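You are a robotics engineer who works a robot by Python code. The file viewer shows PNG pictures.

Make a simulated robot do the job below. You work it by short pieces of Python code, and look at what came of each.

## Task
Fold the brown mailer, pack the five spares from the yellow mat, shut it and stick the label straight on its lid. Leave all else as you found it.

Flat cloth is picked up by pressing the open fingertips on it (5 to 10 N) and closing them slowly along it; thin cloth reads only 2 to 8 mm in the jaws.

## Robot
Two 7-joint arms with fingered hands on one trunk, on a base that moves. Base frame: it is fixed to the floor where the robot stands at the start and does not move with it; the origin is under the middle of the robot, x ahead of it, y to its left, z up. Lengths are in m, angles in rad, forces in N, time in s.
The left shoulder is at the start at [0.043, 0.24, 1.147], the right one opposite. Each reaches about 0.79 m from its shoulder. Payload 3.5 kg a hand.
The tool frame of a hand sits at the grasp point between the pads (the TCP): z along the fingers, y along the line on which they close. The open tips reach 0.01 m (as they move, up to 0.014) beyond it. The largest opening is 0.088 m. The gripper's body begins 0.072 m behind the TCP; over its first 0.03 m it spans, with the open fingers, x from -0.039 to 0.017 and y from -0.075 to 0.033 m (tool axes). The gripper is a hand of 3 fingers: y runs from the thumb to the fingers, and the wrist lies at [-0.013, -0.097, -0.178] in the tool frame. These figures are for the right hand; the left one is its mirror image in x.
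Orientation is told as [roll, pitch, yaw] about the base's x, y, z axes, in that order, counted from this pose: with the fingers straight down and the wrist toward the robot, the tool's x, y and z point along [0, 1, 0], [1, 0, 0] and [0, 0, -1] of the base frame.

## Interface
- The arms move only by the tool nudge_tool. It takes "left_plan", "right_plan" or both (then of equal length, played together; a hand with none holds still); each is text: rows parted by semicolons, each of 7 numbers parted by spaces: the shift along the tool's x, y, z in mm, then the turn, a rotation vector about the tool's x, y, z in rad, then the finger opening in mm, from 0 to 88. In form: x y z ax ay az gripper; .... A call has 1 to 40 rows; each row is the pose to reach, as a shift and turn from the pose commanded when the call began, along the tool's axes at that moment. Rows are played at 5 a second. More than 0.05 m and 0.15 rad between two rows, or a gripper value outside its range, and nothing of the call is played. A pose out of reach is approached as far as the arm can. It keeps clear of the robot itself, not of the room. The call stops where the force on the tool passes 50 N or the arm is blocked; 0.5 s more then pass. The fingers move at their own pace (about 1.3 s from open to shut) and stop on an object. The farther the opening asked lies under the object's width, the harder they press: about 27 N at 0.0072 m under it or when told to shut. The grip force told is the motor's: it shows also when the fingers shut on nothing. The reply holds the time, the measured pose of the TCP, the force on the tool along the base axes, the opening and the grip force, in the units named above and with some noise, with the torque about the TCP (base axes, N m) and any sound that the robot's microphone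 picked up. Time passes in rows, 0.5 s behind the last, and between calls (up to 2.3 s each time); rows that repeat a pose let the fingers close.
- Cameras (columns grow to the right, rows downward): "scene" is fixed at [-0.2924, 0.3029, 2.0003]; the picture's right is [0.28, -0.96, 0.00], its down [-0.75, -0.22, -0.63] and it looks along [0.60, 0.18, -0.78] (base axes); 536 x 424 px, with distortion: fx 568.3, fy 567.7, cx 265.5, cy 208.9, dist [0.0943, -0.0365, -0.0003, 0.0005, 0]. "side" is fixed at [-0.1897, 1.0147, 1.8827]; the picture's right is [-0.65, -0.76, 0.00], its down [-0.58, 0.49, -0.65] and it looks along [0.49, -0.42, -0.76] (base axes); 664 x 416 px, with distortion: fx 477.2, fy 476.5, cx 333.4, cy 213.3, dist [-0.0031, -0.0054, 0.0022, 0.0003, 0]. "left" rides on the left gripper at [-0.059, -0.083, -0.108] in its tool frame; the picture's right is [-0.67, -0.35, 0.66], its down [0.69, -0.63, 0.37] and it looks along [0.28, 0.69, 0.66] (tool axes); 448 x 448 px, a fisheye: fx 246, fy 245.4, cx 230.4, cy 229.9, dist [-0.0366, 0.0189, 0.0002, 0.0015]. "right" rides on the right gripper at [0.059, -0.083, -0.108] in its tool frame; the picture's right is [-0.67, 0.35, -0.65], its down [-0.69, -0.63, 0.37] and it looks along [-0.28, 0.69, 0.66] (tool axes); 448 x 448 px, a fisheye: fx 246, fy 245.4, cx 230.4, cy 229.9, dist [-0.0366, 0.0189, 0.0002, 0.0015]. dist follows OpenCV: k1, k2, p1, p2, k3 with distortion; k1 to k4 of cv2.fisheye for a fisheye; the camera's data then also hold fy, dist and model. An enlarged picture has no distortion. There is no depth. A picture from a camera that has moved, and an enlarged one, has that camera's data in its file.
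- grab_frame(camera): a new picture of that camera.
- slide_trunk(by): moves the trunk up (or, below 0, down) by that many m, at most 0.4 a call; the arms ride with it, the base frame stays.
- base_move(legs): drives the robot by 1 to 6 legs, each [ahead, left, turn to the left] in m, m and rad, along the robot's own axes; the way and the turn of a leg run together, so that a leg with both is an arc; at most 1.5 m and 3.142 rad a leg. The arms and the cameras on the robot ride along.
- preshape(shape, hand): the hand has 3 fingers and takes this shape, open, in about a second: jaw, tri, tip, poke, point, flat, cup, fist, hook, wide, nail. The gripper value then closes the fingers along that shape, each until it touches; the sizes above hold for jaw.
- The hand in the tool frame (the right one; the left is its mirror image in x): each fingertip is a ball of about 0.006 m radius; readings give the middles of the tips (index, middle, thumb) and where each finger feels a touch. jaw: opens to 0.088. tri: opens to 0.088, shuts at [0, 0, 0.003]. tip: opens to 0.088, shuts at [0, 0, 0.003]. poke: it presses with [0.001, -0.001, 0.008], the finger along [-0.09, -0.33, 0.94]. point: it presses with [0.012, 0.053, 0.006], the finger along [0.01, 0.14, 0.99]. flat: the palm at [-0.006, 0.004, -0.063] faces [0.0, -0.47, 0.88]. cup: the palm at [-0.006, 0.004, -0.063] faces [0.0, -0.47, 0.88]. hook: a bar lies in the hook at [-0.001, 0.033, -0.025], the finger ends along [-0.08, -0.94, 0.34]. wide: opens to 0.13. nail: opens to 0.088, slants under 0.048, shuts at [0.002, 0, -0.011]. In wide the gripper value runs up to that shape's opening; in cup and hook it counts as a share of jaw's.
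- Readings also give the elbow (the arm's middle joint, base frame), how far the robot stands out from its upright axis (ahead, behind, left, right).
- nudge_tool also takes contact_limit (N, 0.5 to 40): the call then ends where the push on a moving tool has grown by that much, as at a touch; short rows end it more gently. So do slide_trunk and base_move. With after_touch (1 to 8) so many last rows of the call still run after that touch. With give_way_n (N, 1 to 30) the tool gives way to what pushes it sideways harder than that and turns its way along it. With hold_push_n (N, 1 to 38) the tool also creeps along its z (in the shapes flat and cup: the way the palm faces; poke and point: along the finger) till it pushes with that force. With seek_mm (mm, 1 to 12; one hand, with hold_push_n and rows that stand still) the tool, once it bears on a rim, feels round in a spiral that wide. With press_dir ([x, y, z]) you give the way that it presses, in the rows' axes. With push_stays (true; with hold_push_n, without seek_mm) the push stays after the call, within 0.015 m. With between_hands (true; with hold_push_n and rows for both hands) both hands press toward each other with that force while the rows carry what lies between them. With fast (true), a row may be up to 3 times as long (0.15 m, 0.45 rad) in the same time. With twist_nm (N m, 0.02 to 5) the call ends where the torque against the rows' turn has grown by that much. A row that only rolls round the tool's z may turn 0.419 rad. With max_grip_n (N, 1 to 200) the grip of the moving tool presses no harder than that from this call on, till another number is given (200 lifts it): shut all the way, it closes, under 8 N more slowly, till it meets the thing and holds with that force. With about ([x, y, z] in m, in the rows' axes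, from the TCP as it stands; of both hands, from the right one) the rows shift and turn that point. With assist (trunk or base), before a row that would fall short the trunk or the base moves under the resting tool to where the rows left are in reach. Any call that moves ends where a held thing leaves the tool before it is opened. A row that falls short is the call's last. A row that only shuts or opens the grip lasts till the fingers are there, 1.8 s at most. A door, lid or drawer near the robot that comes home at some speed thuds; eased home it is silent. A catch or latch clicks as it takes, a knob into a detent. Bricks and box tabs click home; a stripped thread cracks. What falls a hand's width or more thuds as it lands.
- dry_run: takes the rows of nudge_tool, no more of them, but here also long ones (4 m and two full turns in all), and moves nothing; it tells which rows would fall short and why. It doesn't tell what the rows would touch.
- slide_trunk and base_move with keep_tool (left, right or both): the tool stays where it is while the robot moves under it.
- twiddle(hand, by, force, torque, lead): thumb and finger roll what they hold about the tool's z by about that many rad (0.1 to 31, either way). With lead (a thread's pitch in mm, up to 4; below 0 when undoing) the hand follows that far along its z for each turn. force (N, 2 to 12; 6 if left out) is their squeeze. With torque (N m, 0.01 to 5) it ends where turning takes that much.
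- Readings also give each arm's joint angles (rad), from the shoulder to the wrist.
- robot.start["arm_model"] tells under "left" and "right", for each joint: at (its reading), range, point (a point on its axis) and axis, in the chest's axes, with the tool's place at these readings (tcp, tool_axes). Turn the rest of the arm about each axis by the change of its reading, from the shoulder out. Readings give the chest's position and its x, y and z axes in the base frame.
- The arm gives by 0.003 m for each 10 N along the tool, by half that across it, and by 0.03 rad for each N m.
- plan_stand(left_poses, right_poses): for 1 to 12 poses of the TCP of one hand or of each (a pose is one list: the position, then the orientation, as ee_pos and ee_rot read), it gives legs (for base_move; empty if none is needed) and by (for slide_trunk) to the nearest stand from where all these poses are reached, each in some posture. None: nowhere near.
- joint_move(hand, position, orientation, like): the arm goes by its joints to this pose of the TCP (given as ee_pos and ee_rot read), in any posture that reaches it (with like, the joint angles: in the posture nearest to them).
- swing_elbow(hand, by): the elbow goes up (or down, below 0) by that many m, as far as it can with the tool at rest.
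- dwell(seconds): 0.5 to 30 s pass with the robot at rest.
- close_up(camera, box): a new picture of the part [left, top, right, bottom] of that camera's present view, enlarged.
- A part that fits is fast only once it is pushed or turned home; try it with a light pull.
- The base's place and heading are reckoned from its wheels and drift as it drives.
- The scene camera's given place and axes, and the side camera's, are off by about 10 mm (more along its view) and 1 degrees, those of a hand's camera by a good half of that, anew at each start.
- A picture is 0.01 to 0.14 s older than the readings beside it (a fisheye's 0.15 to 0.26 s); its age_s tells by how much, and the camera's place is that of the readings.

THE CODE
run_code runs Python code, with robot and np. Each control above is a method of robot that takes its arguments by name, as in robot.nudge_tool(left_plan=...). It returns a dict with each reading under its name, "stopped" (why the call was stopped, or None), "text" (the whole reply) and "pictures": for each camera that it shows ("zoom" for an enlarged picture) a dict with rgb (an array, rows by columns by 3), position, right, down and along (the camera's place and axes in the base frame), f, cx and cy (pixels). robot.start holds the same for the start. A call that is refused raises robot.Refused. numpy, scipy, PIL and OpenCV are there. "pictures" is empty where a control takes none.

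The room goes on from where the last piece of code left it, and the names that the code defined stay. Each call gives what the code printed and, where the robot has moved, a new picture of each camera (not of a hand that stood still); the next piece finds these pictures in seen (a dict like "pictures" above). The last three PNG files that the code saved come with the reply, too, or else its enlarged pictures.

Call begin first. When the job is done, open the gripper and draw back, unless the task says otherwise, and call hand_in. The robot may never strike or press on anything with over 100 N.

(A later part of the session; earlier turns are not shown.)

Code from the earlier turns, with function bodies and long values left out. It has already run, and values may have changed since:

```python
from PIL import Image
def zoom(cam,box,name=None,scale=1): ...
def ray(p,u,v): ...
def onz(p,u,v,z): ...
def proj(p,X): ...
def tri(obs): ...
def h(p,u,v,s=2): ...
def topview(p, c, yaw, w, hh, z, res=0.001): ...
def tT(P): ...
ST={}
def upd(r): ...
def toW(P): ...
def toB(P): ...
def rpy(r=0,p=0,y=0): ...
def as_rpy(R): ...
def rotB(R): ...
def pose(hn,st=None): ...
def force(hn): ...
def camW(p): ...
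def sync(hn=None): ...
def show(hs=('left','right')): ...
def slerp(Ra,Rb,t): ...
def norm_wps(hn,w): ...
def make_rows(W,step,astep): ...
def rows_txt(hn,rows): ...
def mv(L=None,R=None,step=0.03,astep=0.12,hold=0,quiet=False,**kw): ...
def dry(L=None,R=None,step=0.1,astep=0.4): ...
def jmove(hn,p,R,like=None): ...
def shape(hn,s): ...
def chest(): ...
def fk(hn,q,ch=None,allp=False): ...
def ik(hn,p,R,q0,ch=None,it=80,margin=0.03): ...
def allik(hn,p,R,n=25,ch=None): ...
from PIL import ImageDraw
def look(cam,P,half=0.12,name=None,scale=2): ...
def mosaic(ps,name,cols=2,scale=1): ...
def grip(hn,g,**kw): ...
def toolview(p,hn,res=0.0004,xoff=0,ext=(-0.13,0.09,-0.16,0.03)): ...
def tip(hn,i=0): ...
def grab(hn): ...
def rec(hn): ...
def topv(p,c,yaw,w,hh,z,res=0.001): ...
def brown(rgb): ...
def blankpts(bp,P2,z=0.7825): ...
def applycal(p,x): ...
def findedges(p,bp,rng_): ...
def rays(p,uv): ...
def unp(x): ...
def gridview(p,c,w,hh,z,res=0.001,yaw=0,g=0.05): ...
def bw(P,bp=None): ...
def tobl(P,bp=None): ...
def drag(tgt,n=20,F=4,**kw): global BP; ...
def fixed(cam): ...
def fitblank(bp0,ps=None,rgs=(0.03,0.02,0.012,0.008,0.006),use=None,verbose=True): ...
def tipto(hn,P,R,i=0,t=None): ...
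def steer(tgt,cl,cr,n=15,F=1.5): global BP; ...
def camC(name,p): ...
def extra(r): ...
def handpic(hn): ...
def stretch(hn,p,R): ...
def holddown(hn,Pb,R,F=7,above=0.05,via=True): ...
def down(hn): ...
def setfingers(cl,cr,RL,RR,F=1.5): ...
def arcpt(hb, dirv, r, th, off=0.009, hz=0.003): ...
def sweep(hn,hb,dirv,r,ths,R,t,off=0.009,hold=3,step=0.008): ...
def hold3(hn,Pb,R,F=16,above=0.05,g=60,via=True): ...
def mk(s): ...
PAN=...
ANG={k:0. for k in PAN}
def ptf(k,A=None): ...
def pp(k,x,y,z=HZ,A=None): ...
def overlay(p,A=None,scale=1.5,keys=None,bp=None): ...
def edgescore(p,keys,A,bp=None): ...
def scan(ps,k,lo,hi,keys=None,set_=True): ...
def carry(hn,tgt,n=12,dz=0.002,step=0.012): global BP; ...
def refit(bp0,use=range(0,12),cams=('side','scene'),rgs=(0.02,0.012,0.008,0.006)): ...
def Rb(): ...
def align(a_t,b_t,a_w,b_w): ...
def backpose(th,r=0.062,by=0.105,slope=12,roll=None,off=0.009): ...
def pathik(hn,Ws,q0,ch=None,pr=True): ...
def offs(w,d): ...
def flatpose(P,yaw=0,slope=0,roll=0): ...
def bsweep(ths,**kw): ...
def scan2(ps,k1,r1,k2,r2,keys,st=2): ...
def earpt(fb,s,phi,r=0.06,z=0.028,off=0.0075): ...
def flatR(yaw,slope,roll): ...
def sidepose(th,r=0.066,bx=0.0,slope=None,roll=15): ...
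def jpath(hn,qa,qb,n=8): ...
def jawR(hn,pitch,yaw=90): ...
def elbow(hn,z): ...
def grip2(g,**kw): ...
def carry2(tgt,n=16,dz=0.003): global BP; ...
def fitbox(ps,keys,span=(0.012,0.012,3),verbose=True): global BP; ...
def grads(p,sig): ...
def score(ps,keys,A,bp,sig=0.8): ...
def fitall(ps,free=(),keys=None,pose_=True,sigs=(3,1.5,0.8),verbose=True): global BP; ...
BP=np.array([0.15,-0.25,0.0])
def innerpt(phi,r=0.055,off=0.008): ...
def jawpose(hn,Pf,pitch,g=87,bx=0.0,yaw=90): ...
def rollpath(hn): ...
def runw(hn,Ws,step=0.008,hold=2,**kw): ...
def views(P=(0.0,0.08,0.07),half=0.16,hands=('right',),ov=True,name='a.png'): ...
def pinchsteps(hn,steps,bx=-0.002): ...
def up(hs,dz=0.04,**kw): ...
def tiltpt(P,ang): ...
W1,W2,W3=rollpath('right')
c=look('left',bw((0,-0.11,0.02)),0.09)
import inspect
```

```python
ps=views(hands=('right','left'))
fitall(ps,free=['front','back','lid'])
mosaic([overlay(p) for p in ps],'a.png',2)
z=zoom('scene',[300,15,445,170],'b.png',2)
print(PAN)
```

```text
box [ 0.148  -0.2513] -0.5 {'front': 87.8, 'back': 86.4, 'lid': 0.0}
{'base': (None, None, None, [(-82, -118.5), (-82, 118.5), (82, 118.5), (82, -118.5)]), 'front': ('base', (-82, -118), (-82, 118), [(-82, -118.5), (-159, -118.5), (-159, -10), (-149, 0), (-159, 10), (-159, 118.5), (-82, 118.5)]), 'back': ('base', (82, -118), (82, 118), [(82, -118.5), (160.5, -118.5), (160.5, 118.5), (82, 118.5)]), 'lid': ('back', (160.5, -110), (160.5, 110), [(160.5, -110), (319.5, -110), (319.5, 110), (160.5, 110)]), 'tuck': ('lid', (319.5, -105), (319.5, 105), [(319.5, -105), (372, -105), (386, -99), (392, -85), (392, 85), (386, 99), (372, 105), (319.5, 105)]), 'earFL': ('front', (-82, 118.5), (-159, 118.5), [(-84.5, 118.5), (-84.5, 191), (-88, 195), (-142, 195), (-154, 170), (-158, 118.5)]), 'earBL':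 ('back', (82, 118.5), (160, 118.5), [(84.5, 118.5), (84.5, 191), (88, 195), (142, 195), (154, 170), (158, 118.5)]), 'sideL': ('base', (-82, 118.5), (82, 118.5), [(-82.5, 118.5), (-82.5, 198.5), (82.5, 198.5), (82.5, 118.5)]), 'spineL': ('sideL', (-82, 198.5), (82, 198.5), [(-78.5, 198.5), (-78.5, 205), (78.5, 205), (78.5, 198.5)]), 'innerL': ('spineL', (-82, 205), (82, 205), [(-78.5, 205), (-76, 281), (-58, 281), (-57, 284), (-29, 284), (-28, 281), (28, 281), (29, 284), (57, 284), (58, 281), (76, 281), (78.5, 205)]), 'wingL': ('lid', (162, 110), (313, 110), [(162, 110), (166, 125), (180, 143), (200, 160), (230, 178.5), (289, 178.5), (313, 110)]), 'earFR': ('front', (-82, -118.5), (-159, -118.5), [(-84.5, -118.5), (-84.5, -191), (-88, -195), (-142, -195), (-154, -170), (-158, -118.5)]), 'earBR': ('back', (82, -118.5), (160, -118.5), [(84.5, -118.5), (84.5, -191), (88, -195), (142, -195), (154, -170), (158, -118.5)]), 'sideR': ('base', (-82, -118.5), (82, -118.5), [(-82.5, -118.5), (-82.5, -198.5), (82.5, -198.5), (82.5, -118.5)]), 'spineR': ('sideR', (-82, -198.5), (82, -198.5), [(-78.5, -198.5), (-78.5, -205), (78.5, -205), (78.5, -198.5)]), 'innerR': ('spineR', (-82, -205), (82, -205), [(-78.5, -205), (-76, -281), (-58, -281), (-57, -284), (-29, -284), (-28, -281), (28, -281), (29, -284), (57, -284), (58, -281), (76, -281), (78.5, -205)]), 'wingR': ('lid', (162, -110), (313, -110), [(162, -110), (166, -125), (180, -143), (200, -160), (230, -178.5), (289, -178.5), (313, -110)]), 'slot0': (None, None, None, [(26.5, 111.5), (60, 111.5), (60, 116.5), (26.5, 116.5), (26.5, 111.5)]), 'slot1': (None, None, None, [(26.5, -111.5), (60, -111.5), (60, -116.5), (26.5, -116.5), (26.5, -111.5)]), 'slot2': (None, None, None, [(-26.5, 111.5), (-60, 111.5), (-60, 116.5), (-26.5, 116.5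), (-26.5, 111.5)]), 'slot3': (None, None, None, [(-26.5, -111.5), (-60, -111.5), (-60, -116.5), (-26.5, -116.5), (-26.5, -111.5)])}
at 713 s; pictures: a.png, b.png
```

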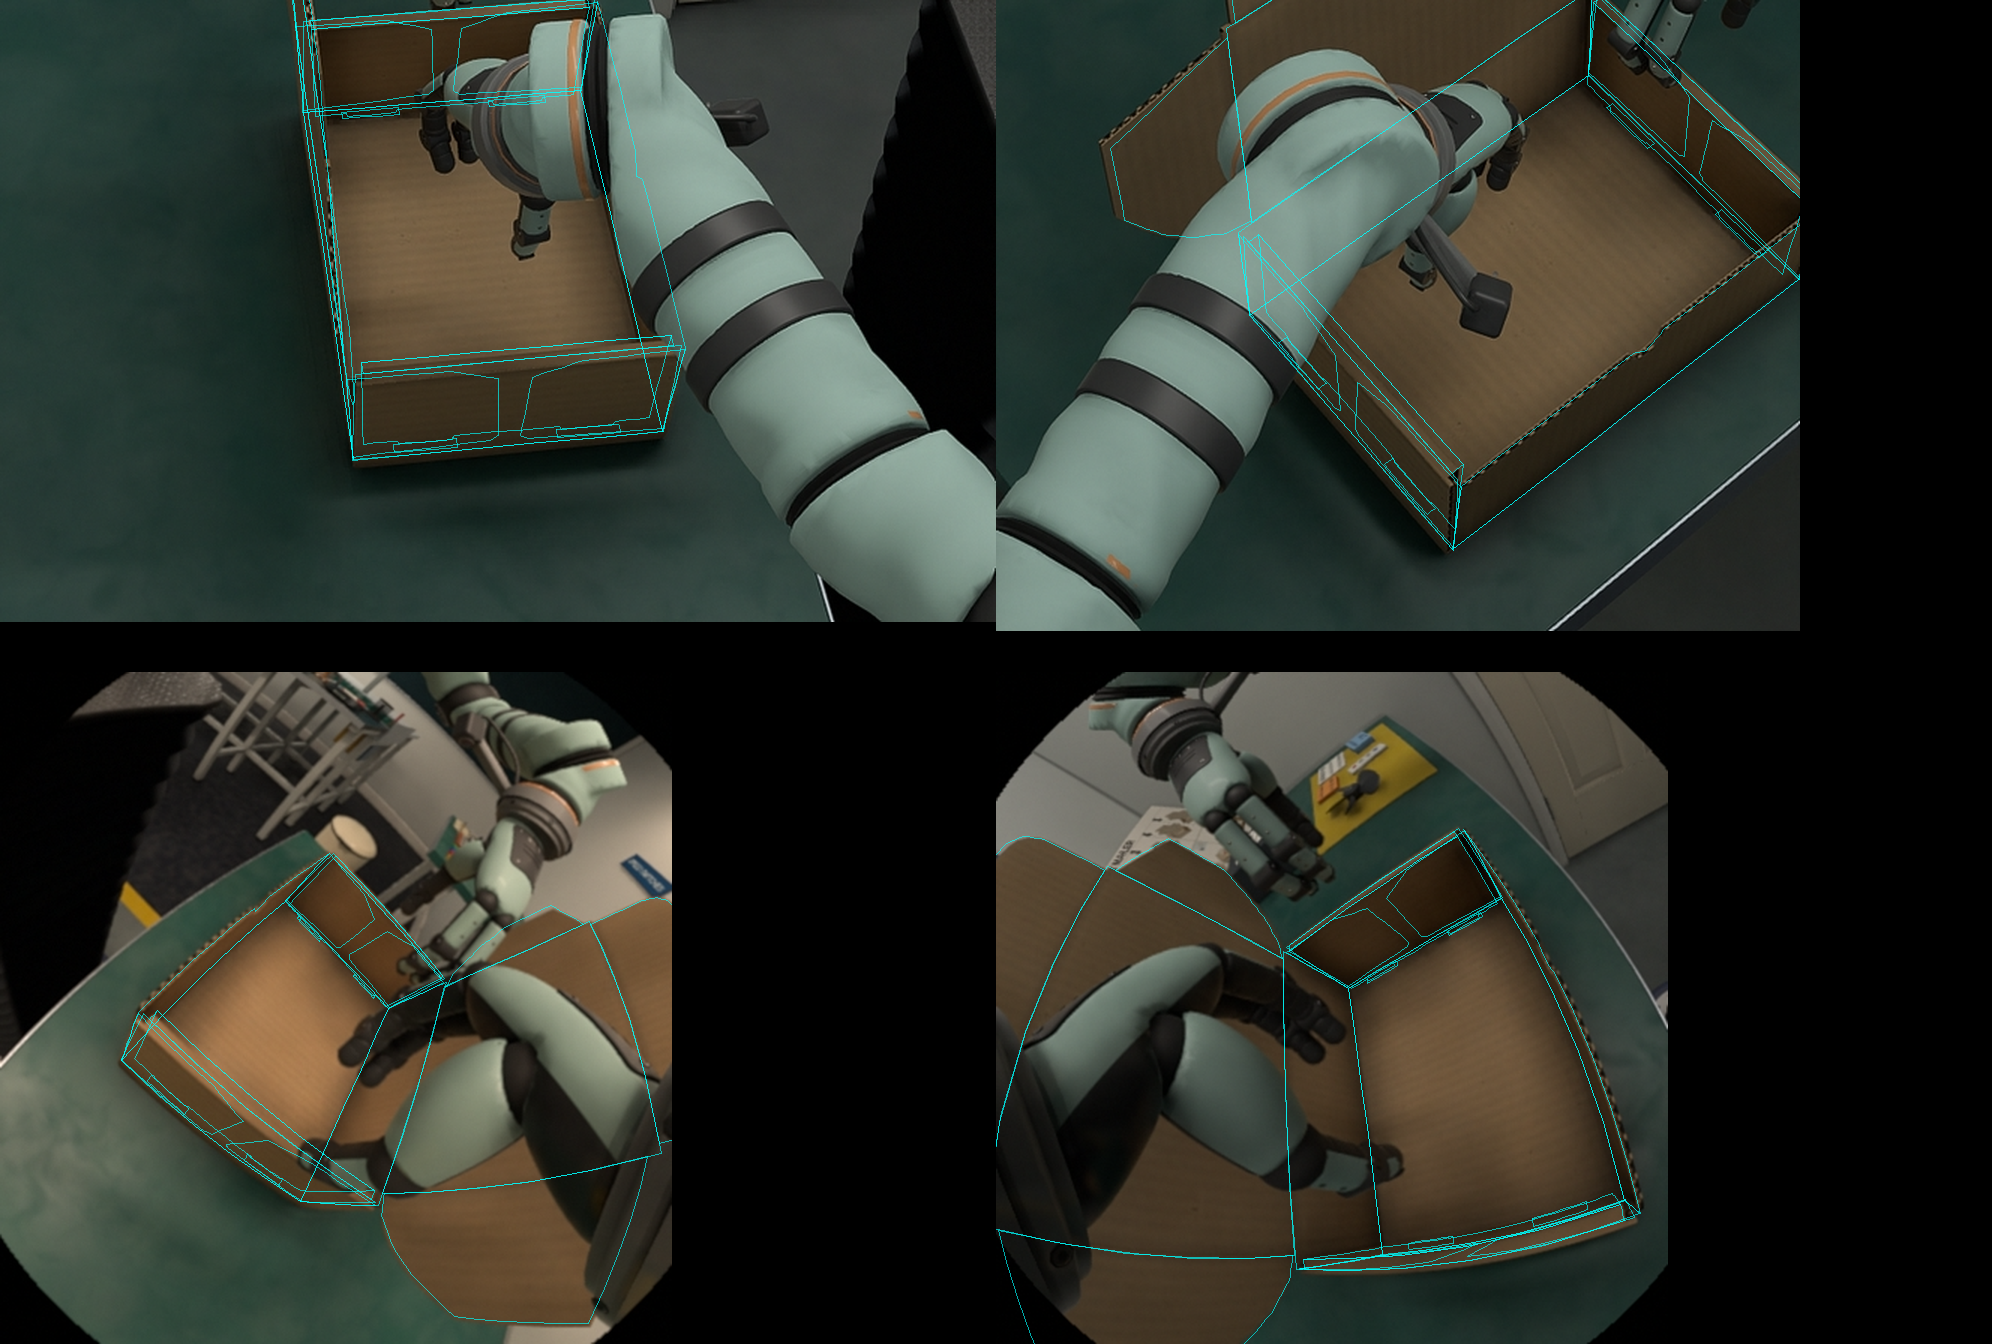

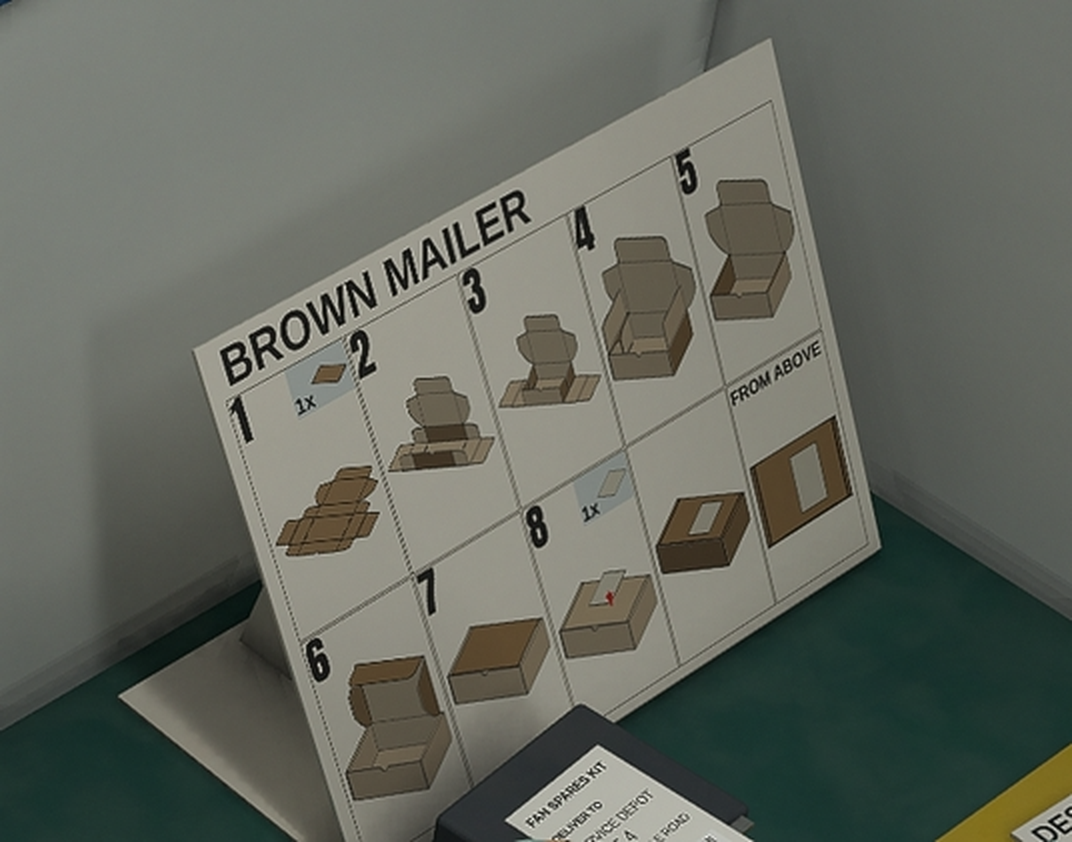

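```python
sync()
mv(L=[([0.12,-0.19,0.95],rpy(0,0,-60)),([0.06,0.02,0.96],rpy(0,0,-10)),([0.02,0.16,0.95],rpy(0,0,20))],
   R=[([0.12,-0.39,0.96],rpy(0,0,75)),([0.10,-0.55,0.97],rpy(0,0,30)),([0.10,-0.66,0.96],rpy(0,0,0))])
print(ST['left_joint angles'],ST['right_joint angles'],toW(ST['right_elbow']),toW(ST['left_elbow']))
print([k for k in ST])
```

```text
>> left hand out of reach, approached as far as the arm can: row 9 (row 9: joint 4 at its end (1 is at the shoulder); short by 0.01 m and 0.035 rad)
left p [ 0.0779 -0.0443  0.9544] rpy [  0.1   0.1 -24.3] F [-0.6  0.1 -0.5] w 0.0504 gf 0.0 jaw
right p [ 0.1048 -0.5106  0.969 ] rpy [-0.1 -0.2 41.5] F [ 0.1 -0.4 -0.2] w 0.0362 gf 0.0 jaw
Traceback (most recent call last):
  File "code94", line 2, in <module>
    mv(L=[([0.12,-0.19,0.95],rpy(0,0,-60)),([0.06,0.02,0.96],rpy(0,0,-10)),([0.02,0.16,0.95],rpy(0,0,20))],
    ~~^^^^^^^^^^^^^^^^^^^^^^^^^^^^^^^^^^^^^^^^^^^^^^^^^^^^^^^^^^^^^^^^^^^^^^^^^^^^^^^^^^^^^^^^^^^^^^^^^^^^^
RuntimeError: short
at 717 s; pictures: scene, right, left, side
```

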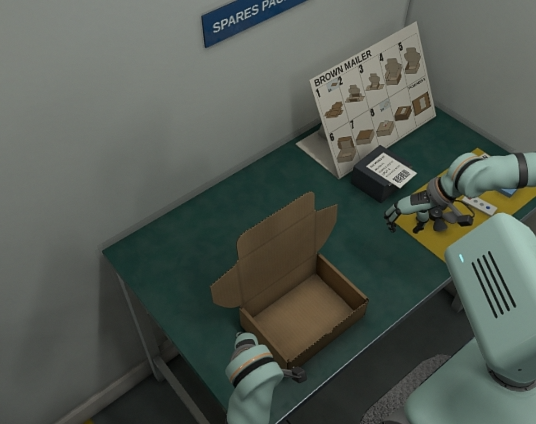

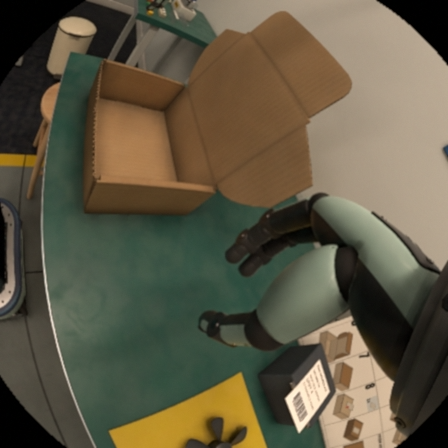

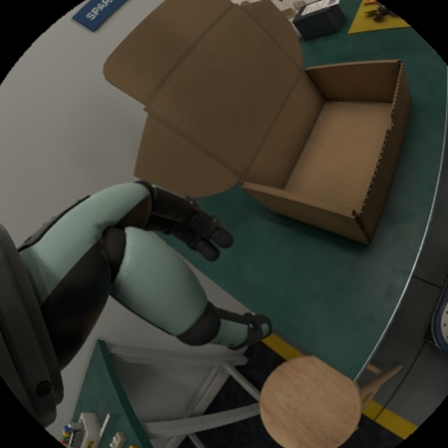

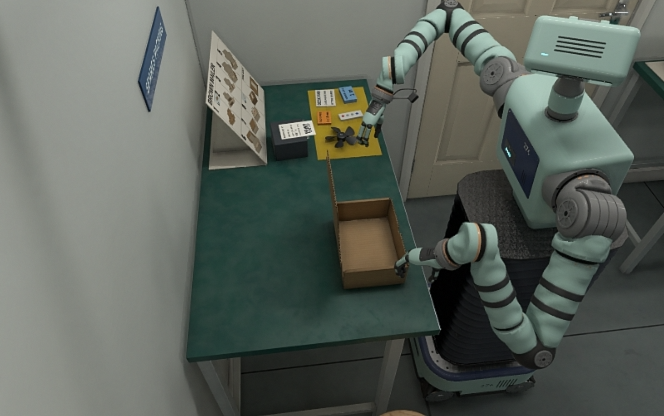

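```python
sync()
print(ST['left_joint angles'],ST['right_joint angles'],toW(ST['right_elbow']),toW(ST['left_elbow']))
print([k for k in ST])
mv(L=[([0.11,0.05,0.94],rpy(0,0,-10)),([0.08,0.22,0.94],rpy(0,0,15))])
print(ST['left_joint angles'],ST['right_joint angles'],toW(ST['right_elbow']),toW(ST['left_elbow']))
pS=look('side',[0.15,-0.85,0.79],0.17)
gridview(pS,(0.17,-0.84),0.46,0.34,0.783,res=0.0004).save('a.png')
Image.fromarray(pS['rgb']).resize((1328,832),Image.LANCZOS).save('b.png')
```

```text
[0.361, 0.571, -0.007, 2.517, 1.656, -2.41, 1.23] [0.733, 1.655, -0.682, 2.295, 1.698, -0.899, 0.438] [-0.1691 -0.7806  1.1928] [-0.1369  0.1404  0.9174]
['stopped', 'text', 'time_s', 'left_ee_pos', 'left_ee_rot', 'left_wrist_force', 'left_wrist_torque', 'left_gripper_width', 'left_grasp_force', 'left_shape', 'left_fingertips', 'left_joint angles', 'left_elbow', 'right_ee_pos', 'right_ee_rot', 'right_wrist_force', 'right_wrist_torque', 'right_gripper_width', 'right_grasp_force', 'right_shape', 'right_fingertips', 'right_joint angles', 'right_elbow', 'trunk travel left (down, up)', 'robot x, y, heading', 'stands out', 'chest position', 'chest axes', 'arm_model', "left joints allow a turn about the tool's z of", "right joints allow a turn about the tool's z of", 'left_mean force', 'right_mean force', 'stopped in row 5 (right hand)', 'right_touch', 'stopped in row 8 (right hand)', 'left_touch', 'left hand out of reach, approached as far as the arm can', 'left_still pressing with', 'the right hand was carried 0.022 m aside', 'right_still pressing with', 'right hand out of reach, approached as far as the arm can', 'heard', 'stopped in row 3 (right hand)', 'stopped in row 3 (left hand)']
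left p [0.0807 0.2238 0.9413] rpy [-0.3 -0.1 14.8] F [-0.5  0.  -0.5] w 0.0504 gf 0.0 jaw
[0.143, 0.564, 0.686, 2.189, 1.45, -2.276, 0.899] [0.731, 1.653, -0.684, 2.295, 1.696, -0.897, 0.44] [-0.1691 -0.7806  1.1928] [-0.2124  0.162   0.9096]
at 719 s; pictures: scene, left, side, a.png, b.png
```

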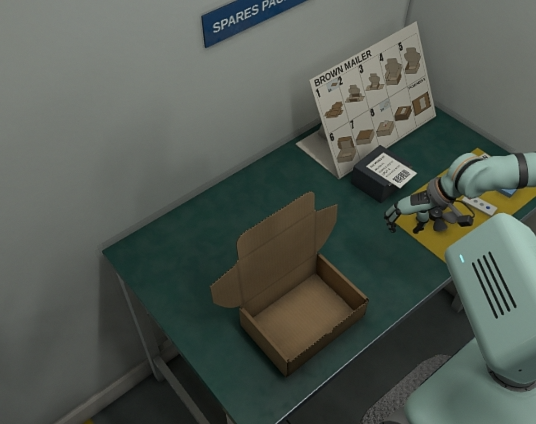

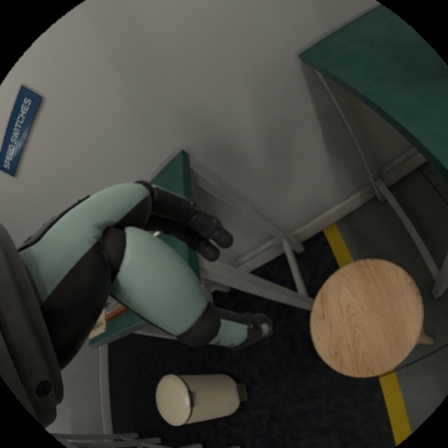

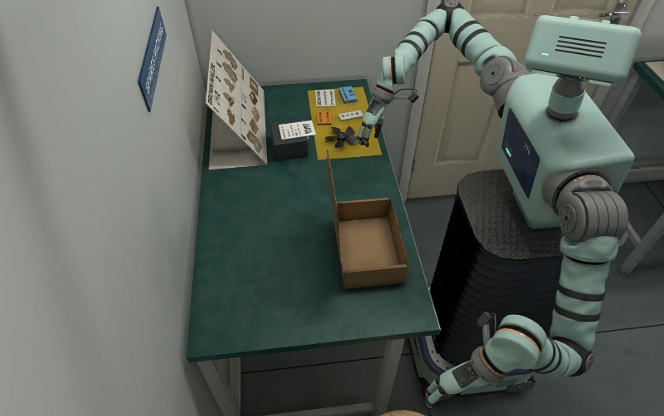

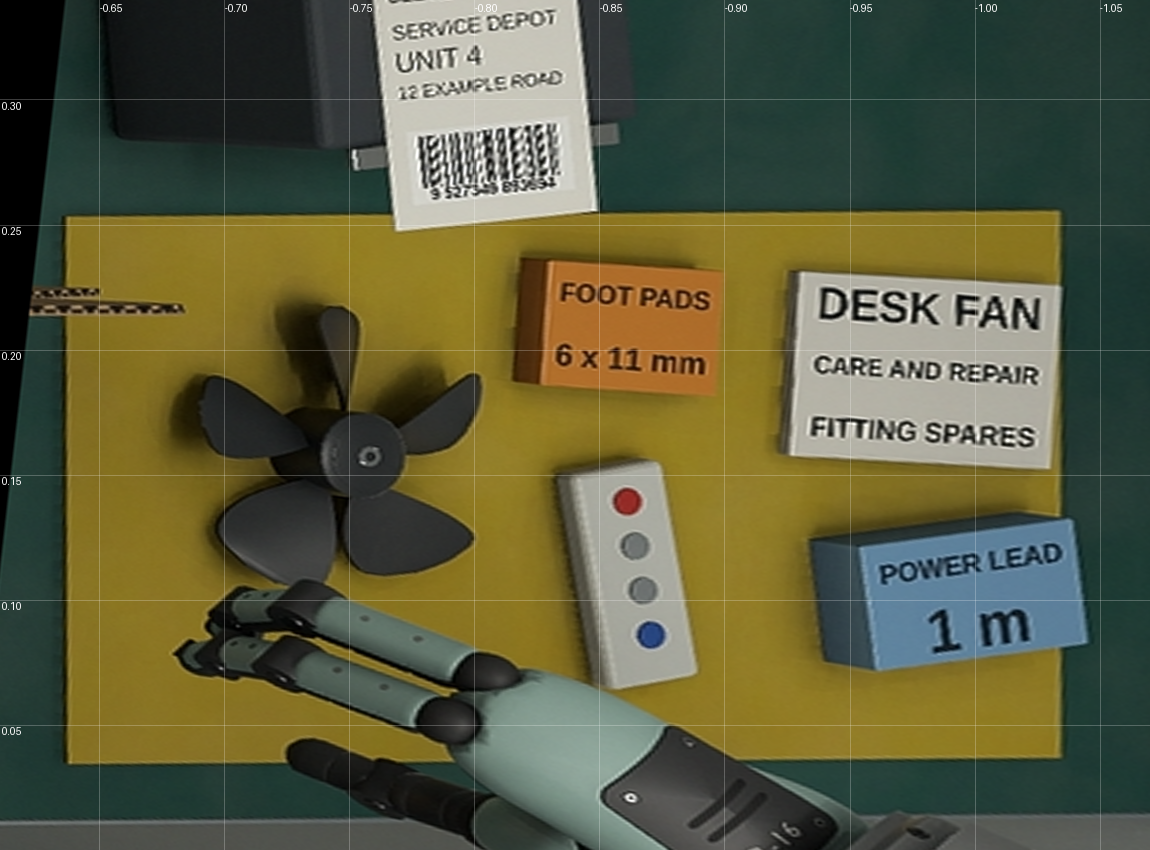

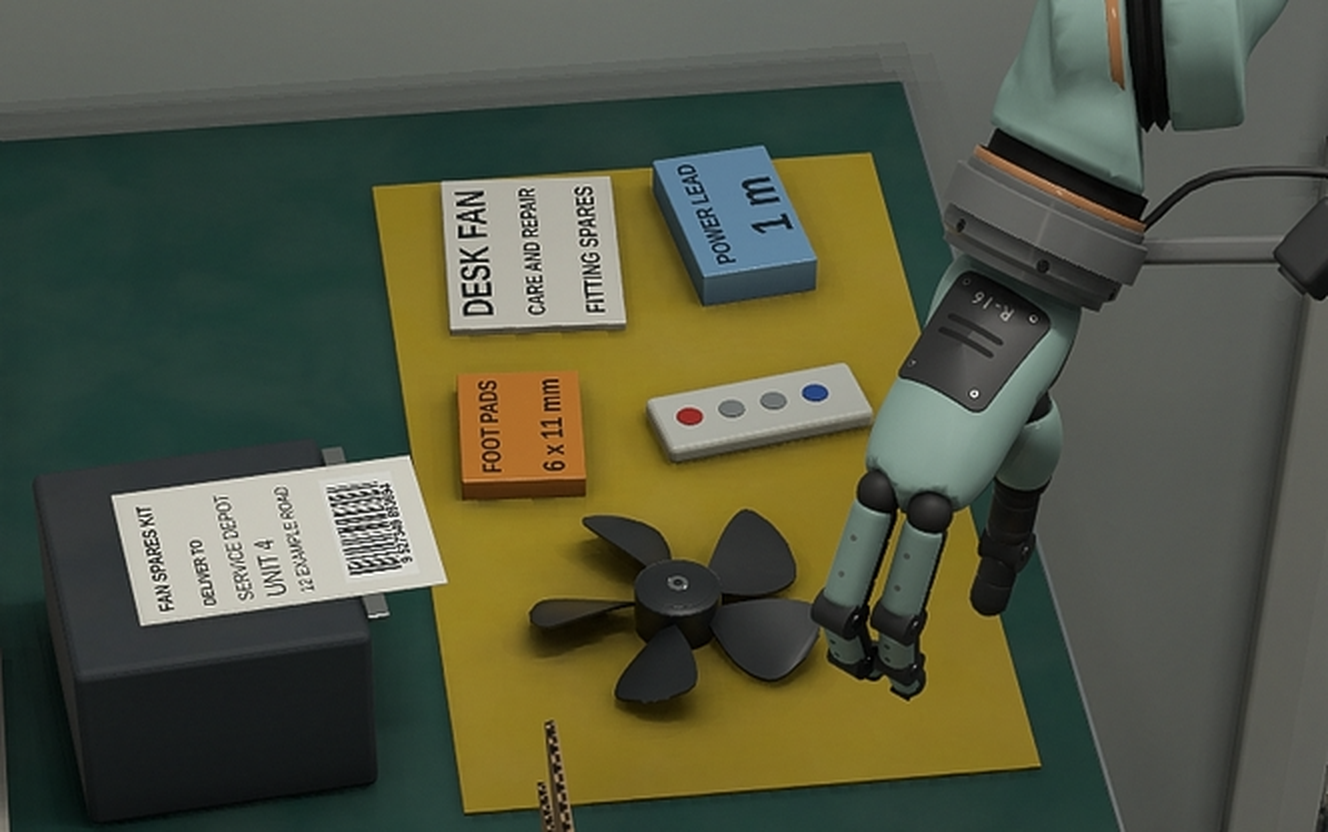

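```python
elbow('right',1.03)
r=upd(robot.base_move(legs=[[0,-0.20,0]]));extra(r);sync();show()
print(toW(ST['right_elbow']),chest()[0],ST['robot x, y, heading'],ST['trunk travel left (down, up)'])
mv(R=([0.13,-0.80,0.95],rpy(0,0,10)))
print(toW(ST['right_elbow']),ST['right_joint angles'])
pR=handpic('right');pS=look('side',[0.15,-0.85,0.79],0.17)
mosaic([overlay(handpic('left')),np.array(gridview(pR,(0.17,-0.84),0.46,0.34,0.783,res=0.0006))],'a.png')
```

```text
right [0.356, 1.086, -0.019, 2.271, 1.777, -1.648, 0.56] [-0.166 -0.75   1.028]
left p [0.0833 0.0224 0.9407] rpy [-0.1 -0.1 14.5] F [ 0.4 -0.1  1. ] w 0.0504 gf 0.0 jaw
right p [ 0.1015 -0.7123  0.9694] rpy [-0.  -0.3 41.1] F [ 0.2 -0.5  0.1] w 0.0362 gf 0.0 jaw
[-0.1689 -0.9504  1.0298] [-0.291  -0.4487  1.1619] [0.2685, -0.0695, 0.962] [-0.238, 0.216]
right p [ 0.1294 -0.7982  0.9509] rpy [-0.1 -0.3 10.2] F [-0.5  0.6 -1.4] w 0.0362 gf 0.1 jaw
[-0.2024 -0.9574  1.0268] [0.211, 1.112, 0.089, 2.192, 1.504, -1.632, 0.888]
at 724 s; pictures: scene, right, left, side, a.png
```

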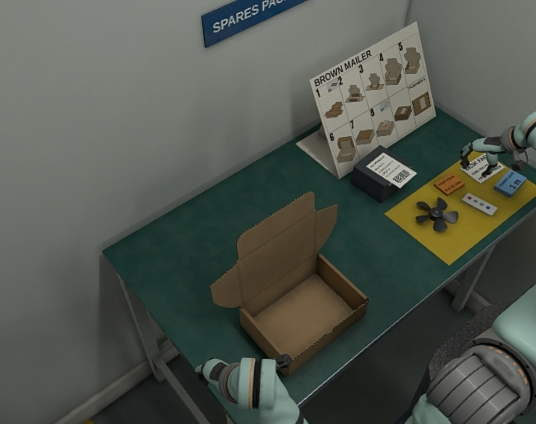

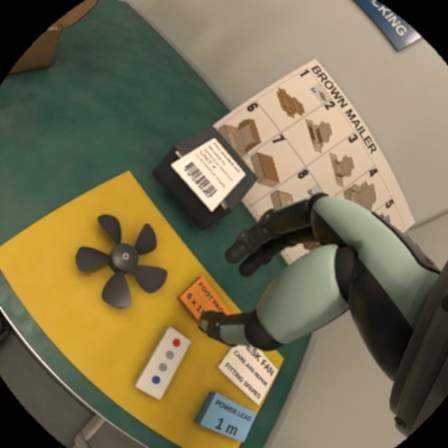

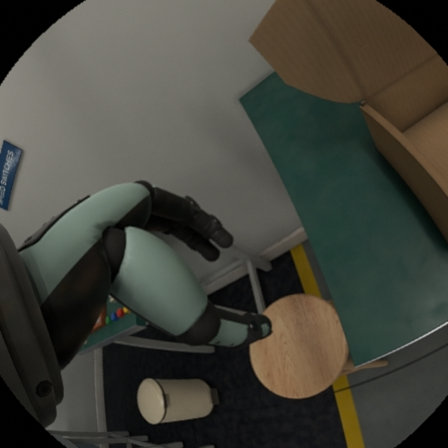

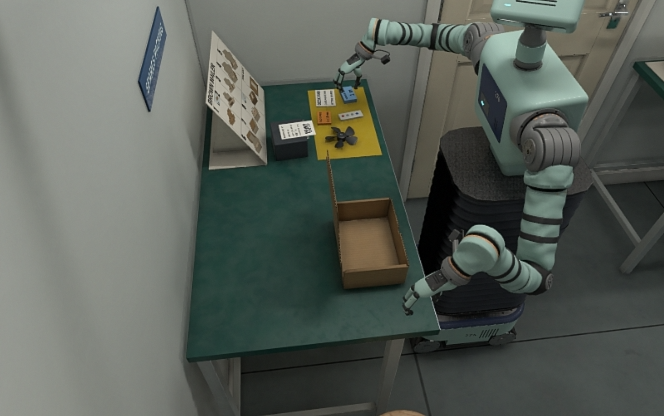

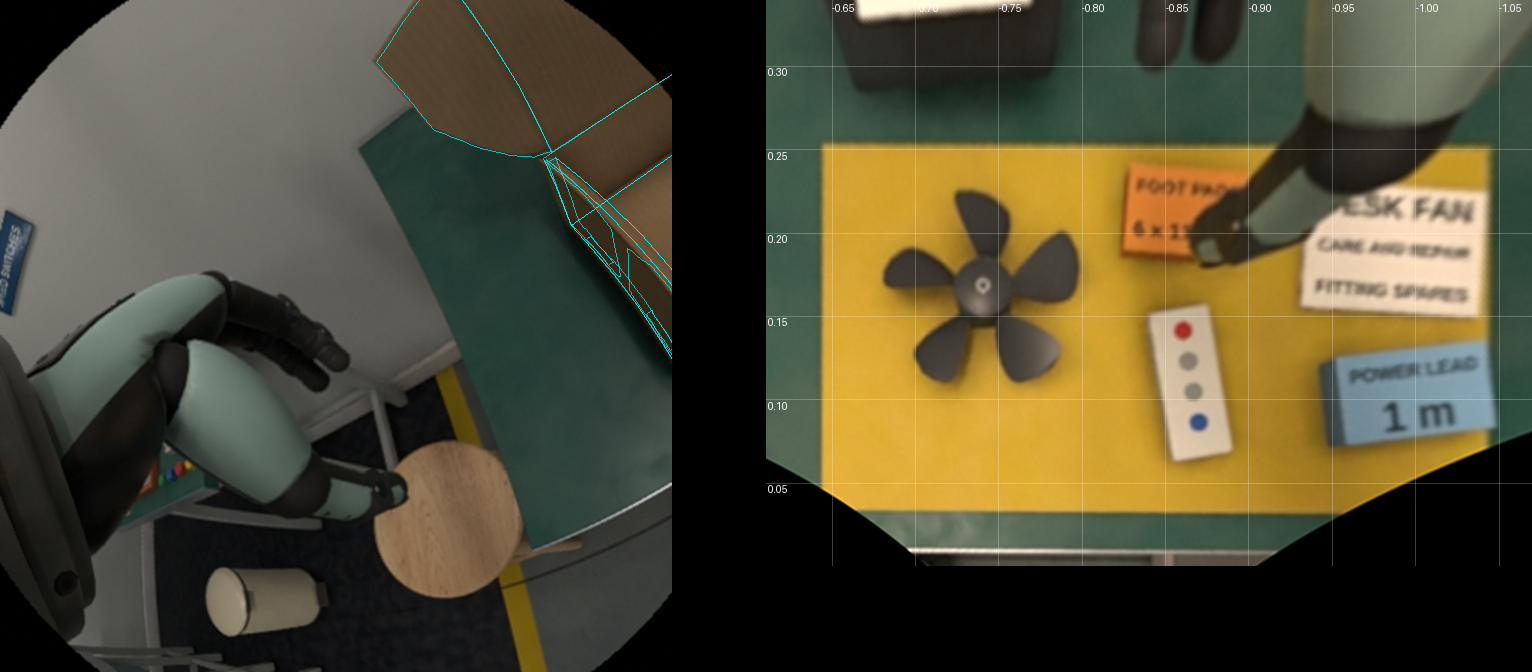

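```python
mv(R=([0.10,-0.83,0.97],rpy(0,0,0)))
pS=look('side',[0.15,-0.90,0.79],0.12,'a.png',2)
pC=look('scene',[0.15,-0.90,0.79],0.14,'b.png',2)
pR=handpic('right')
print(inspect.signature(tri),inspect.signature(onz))
```

```text
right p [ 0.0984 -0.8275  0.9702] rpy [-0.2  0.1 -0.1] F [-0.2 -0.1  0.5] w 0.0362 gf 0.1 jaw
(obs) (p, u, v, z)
at 725 s; pictures: scene, right, side, a.png, b.png
```

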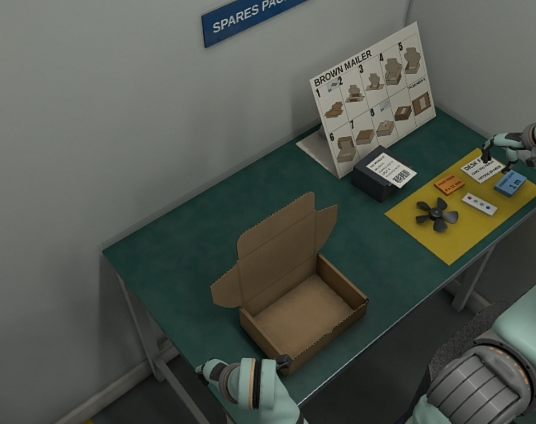

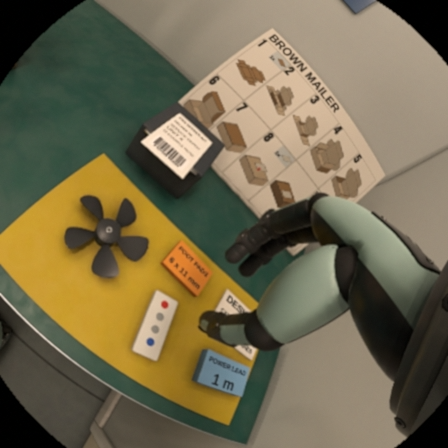

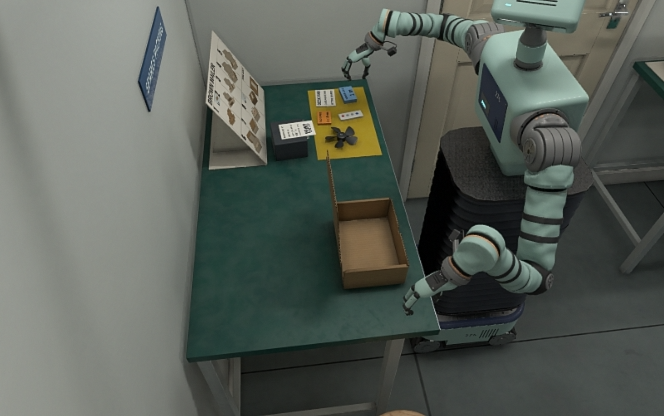

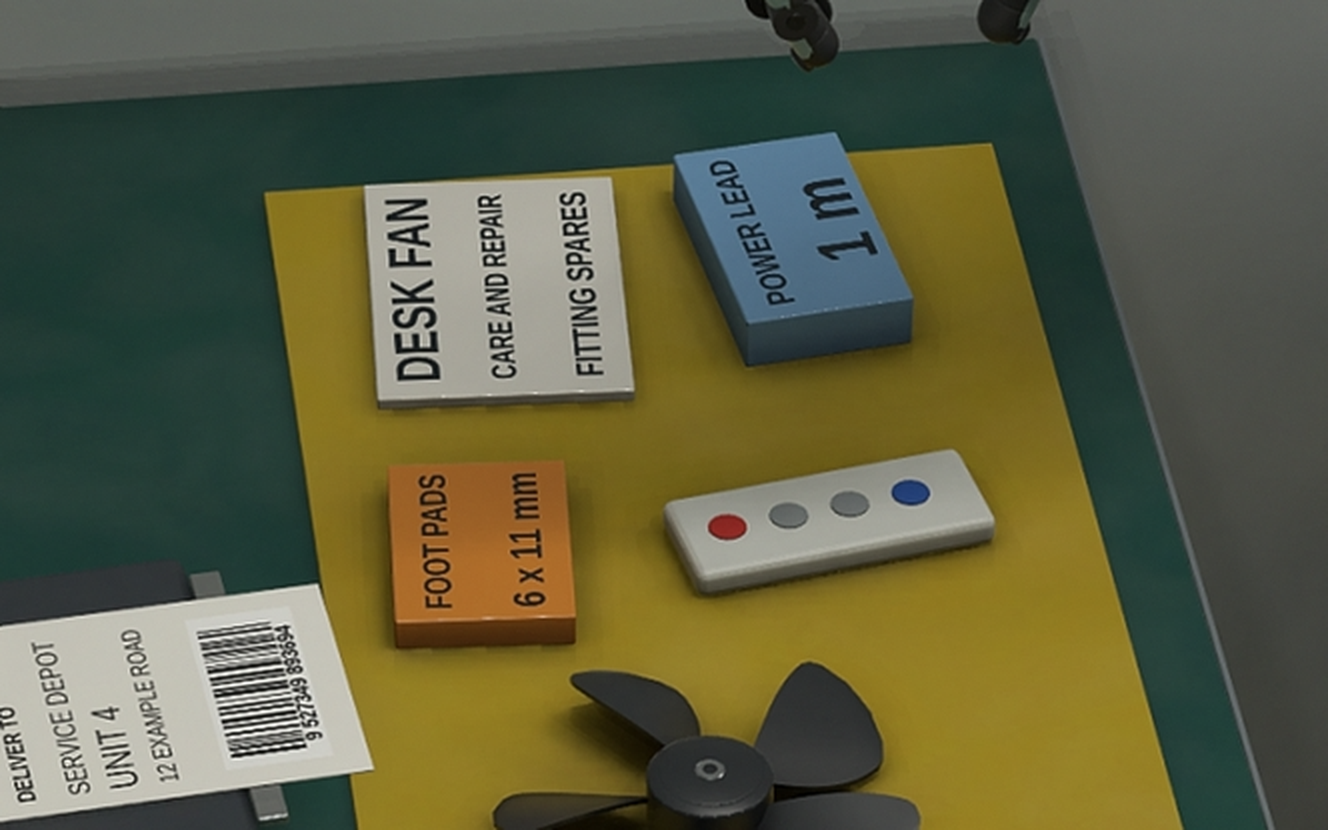

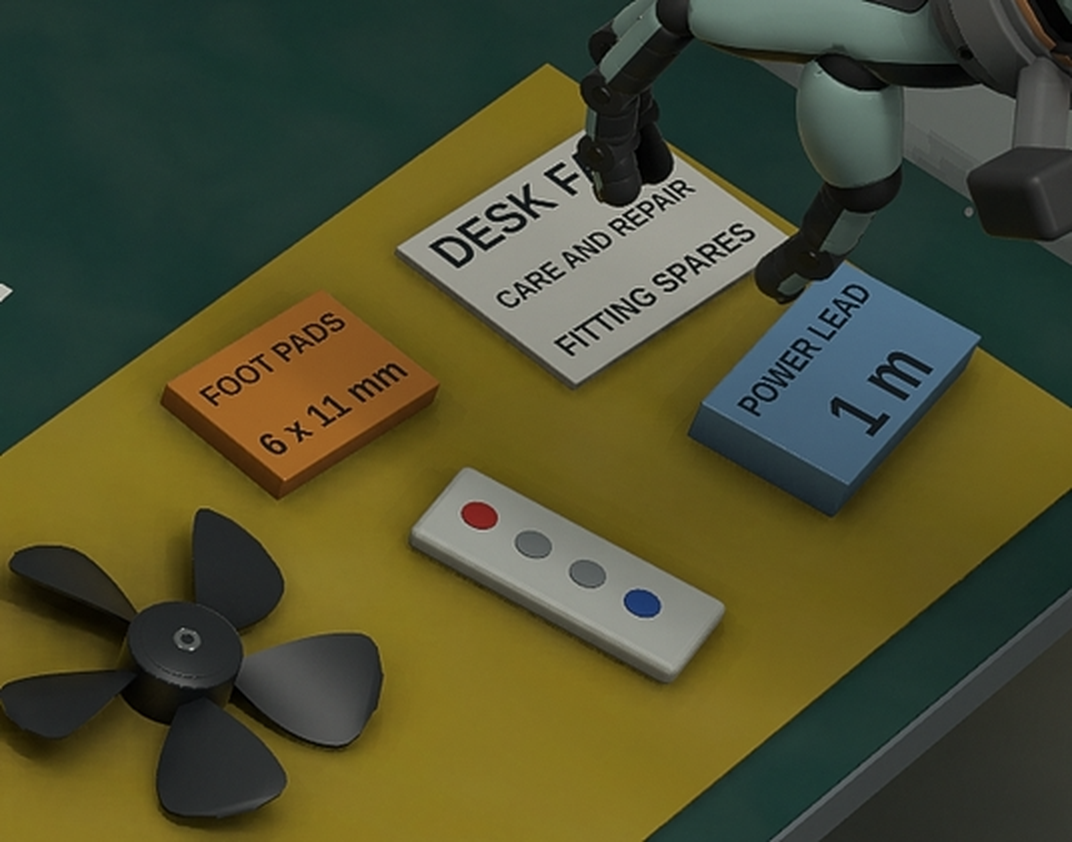

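```python
pts={'book_FL':((378,401),(397,250)),'book_NL':((634,391),(573,385)),
'pad_FL':((395,622),(166,386)),'pad_NL':((576,616),(282,482)),'pad_FR':((389,465),(321,292)),'pad_NR':((564,461),(440,385)),
'pad_FLb':((396,647),(160,402)),'pad_NLb':((576,642),(277,498)),
'pl_FL':((749,324),(702,402)),'pl_NL':((913,298),(850,484)),'pl_NR':((835,132),(981,337)),'pl_FLb':((747,366),(688,435)),'pl_NLb':((911,342),(832,517)),
'red':((727,526),(479,515)),'blue':((910,491),(642,603)),'hub':((710,769),(187,639)),'matFR':((264,192),(548,63))}
for k,(a,b) in pts.items(): print(k,tri([h(pS,*a),h(pC,*b)]))
z=zoom('right',[40,170,280,420],'a.png',2);pZ=camC('right',z)
```

```text
book_FL (array([ 0.2314, -0.9325,  0.7811]), [0.0005, 0.0005])
book_NL (array([ 0.1581, -0.9265,  0.7829]), [0.0005, 0.0005])
pad_FL (array([ 0.2366, -0.823 ,  0.7886]), [0.0002, 0.0002])
pad_NL (array([ 0.1871, -0.8181,  0.7901]), [0.0003, 0.0003])
pad_FR (array([ 0.2317, -0.8921,  0.7888]), [0.0002, 0.0002])
pad_NR (array([ 0.1825, -0.8894,  0.7883]), [0.0004, 0.0004])
pad_FLb (array([ 0.2367, -0.8229,  0.7805]), [0.0006, 0.0006])
pad_NLb (array([ 0.1873, -0.8191,  0.7809]), [0.0008, 0.0008])
pl_FL (array([ 0.1236, -0.9399,  0.7942]), [0.0012, 0.0012])
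pl_NL (array([ 0.0746, -0.9481,  0.7931]), [0.001, 0.001])
pl_NR (array([ 0.0855, -1.0314,  0.7932]), [0.0009, 0.0009])
pl_FLb (array([ 0.1236, -0.9406,  0.7787]), [0.0009, 0.0009])
pl_NLb (array([ 0.0747, -0.9469,  0.7785]), [0.0009, 0.0009])
red (array([ 0.1406, -0.855 ,  0.7886]), [0.0006, 0.0006])
blue (array([ 0.0874, -0.8649,  0.7883]), [0.0005, 0.0005])
hub (array([ 0.1605, -0.7383,  0.8003]), [0.0005, 0.0005])
matFR (array([ 0.2555, -1.0427,  0.7778]), [0.0009, 0.0009])
at 725 s; pictures: a.png
```

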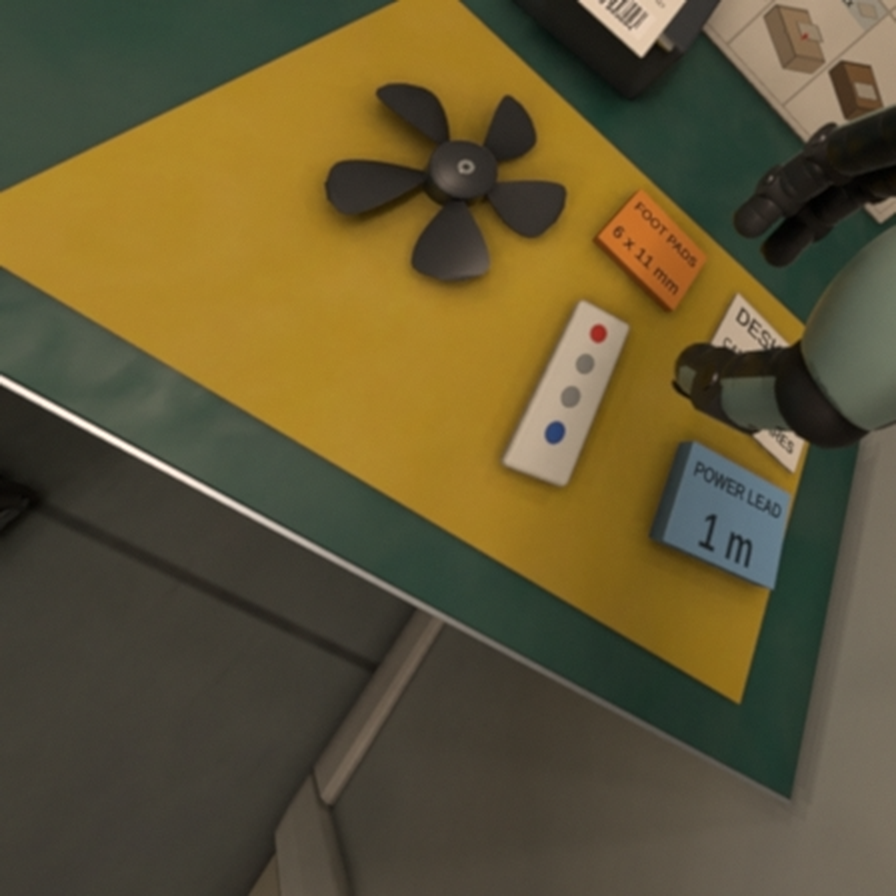

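```python
for k,(u,v,zz) in {'hub':(465,167,0.802),'pad_FL':(640,191,0.790),'pad_FR':(707,258,0.790),'pad_NR':(675,309,0.790),'pad_NL':(598,238,0.79),'red':(598,334,0.790),'blue':(555,432,0.790),
 'book_FL':(738,294,0.785),'book_NR':(795,470,0.785),'pl_FL':(693,442,0.797),'pl_NL':(663,543,0.797),'pl_NR':(773,587,0.797),'pl_FR':(791,491,0.797),'matNR':(741,703,0.781),'pl_NLb':(651,538,0.781)}.items():
    print(k,onz(*h(pZ,u,v),zz).round(4))
print(tri([h(pS,710,769),h(pC,187,639),h(pZ,465,167)]))
print(tri([h(pS,727,526),h(pC,479,515),h(pZ,598,334)]))
print(tri([h(pS,749,324),h(pC,702,402),h(pZ,693,442)]))
print(tri([h(pS,378,401),h(pC,397,250),h(pZ,738,294)]))
for P in [(0.19,-0.98,0.79),(0.10,-0.985,0.79)]:
    for y in (-5,0,8): print(P,y,stretch('right',np.array(P),rpy(0,0,y)))
for y in (0,30,45,60,90):
    print(y,stretch('right',bw((0.02,0.0,0.01)),rpy(0,0,y)),stretch('right',bw((0.02,0.05,0.01)),rpy(0,0,y)))
```

```text
hub [ 0.1591 -0.7416  0.802 ]
pad_FL [ 0.2329 -0.8282  0.79  ]
pad_FR [ 0.2291 -0.8975  0.79  ]
pad_NR [ 0.1816 -0.8941  0.79  ]
pad_NL [ 0.1846 -0.8243  0.79  ]
red [ 0.1376 -0.8581  0.79  ]
blue [ 0.0847 -0.8668  0.79  ]
book_FL [ 0.2273 -0.9365  0.785 ]
book_NR [ 0.1493 -1.0368  0.785 ]
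pl_FL [ 0.1191 -0.9422  0.797 ]
pl_NL [ 0.0691 -0.949   0.797 ]
pl_NR [ 0.0807 -1.0326  0.797 ]
pl_FR [ 0.1314 -1.027   0.797 ]
matNR [ 0.0299 -1.0463  0.781 ]
pl_NLb [ 0.0707 -0.9509  0.781 ]
(array([ 0.1609, -0.7408,  0.798 ]), [0.001, 0.0008, 0.0005])
(array([ 0.1406, -0.8592,  0.7849]), [0.0009, 0.0018, 0.0011])
(array([ 0.1232, -0.9458,  0.7896]), [0.0013, 0.0027, 0.0019])
(array([ 0.2323, -0.9389,  0.7768]), [0.0018, 0.002, 0.0021])
(0.19, -0.98, 0.79) -5 0.4976524115734021
(0.19, -0.98, 0.79) 0 0.5033594988927809
(0.19, -0.98, 0.79) 8 0.5135318923091456
(0.1, -0.985, 0.79) -5 0.44444346655162437
(0.1, -0.985, 0.79) 0 0.450766446437837
(0.1, -0.985, 0.79) 8 0.46170635333300847
0 0.5644242670637284 0.6027014451902309
30 0.5425896907801625 0.5782899006466419
45 0.5421278684100904 0.5763087635849091
60 0.548953617333618 0.5816582757798572
90 0.5809930706358523 0.6114928770211353
at 725 s; pictures: none, as the robot has not moved
```

```python
def rect(c,l,w,yaw,z):
    a=np.radians(yaw);ex=np.array([np.cos(a),np.sin(a),0]);ey=np.array([-np.sin(a),np.cos(a),0]);c=np.array([c[0],c[1],z])
    return [c+ex*l/2*i+ey*w/2*j for i,j in((1,1),(1,-1),(-1,-1),(-1,1))]
def tv(c,z,hn='right',size=0.16,res=0.0002,rects=(),p=None,g=0.01):
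    p=p or handpic(hn)
    im=gridview(p,c,size,size,z,res=res,g=g*2);d=ImageDraw.Draw(im,'RGBA')
    uv=lambda P:(im.width/2-(P[1]-c[1])/res,im.height/2-(P[0]-c[0])/res)
    for r_ in rects: d.line([uv(q) for q in list(r_)+[r_[0]]],fill=(255,0,0,200))
    if p['name'] in('left','right'):
      for i in range(3):
        u,v=uv(tip(hn,i));r=0.006/res;d.ellipse([u-r,v-r,u+r,v+r],outline=(0,255,255,255))
    return np.array(im)
grip('right',72)
PLc=np.array([0.1005,-0.9875])
mv(R=([PLc[0],PLc[1],0.90],rpy(0,0,8)))
mv(R=([PLc[0],PLc[1],0.83],rpy(0,0,8)))
print(toW(ST['right_elbow']),ST['right_joint angles'],ST['right_fingertips'])
mosaic([tv(PLc,0.797,rects=[rect(PLc,0.05,0.085,8,0)])],'a.png')
```

```text
right p [ 0.102  -0.9856  0.899 ] rpy [-0.1 -0.1  7.7] F [-0.2  0.5 -0.2] w 0.07 gf 0.1 jaw
right p [ 0.1005 -0.9845  0.829 ] rpy [-0.1  0.1  7.9] F [-0.2 -0.2 -0.3] w 0.07 gf 0.1 jaw
[-0.2668 -0.922   0.9691] [-0.026, 0.85, 0.414, 1.649, 1.497, -1.401, 0.003] [[0.0046, 0.0408, 0.0031], [-0.0092, 0.0416, 0.0029], [-0.0005, -0.0428, 0.0019]]
at 728 s; pictures: scene, right, side, a.png
```

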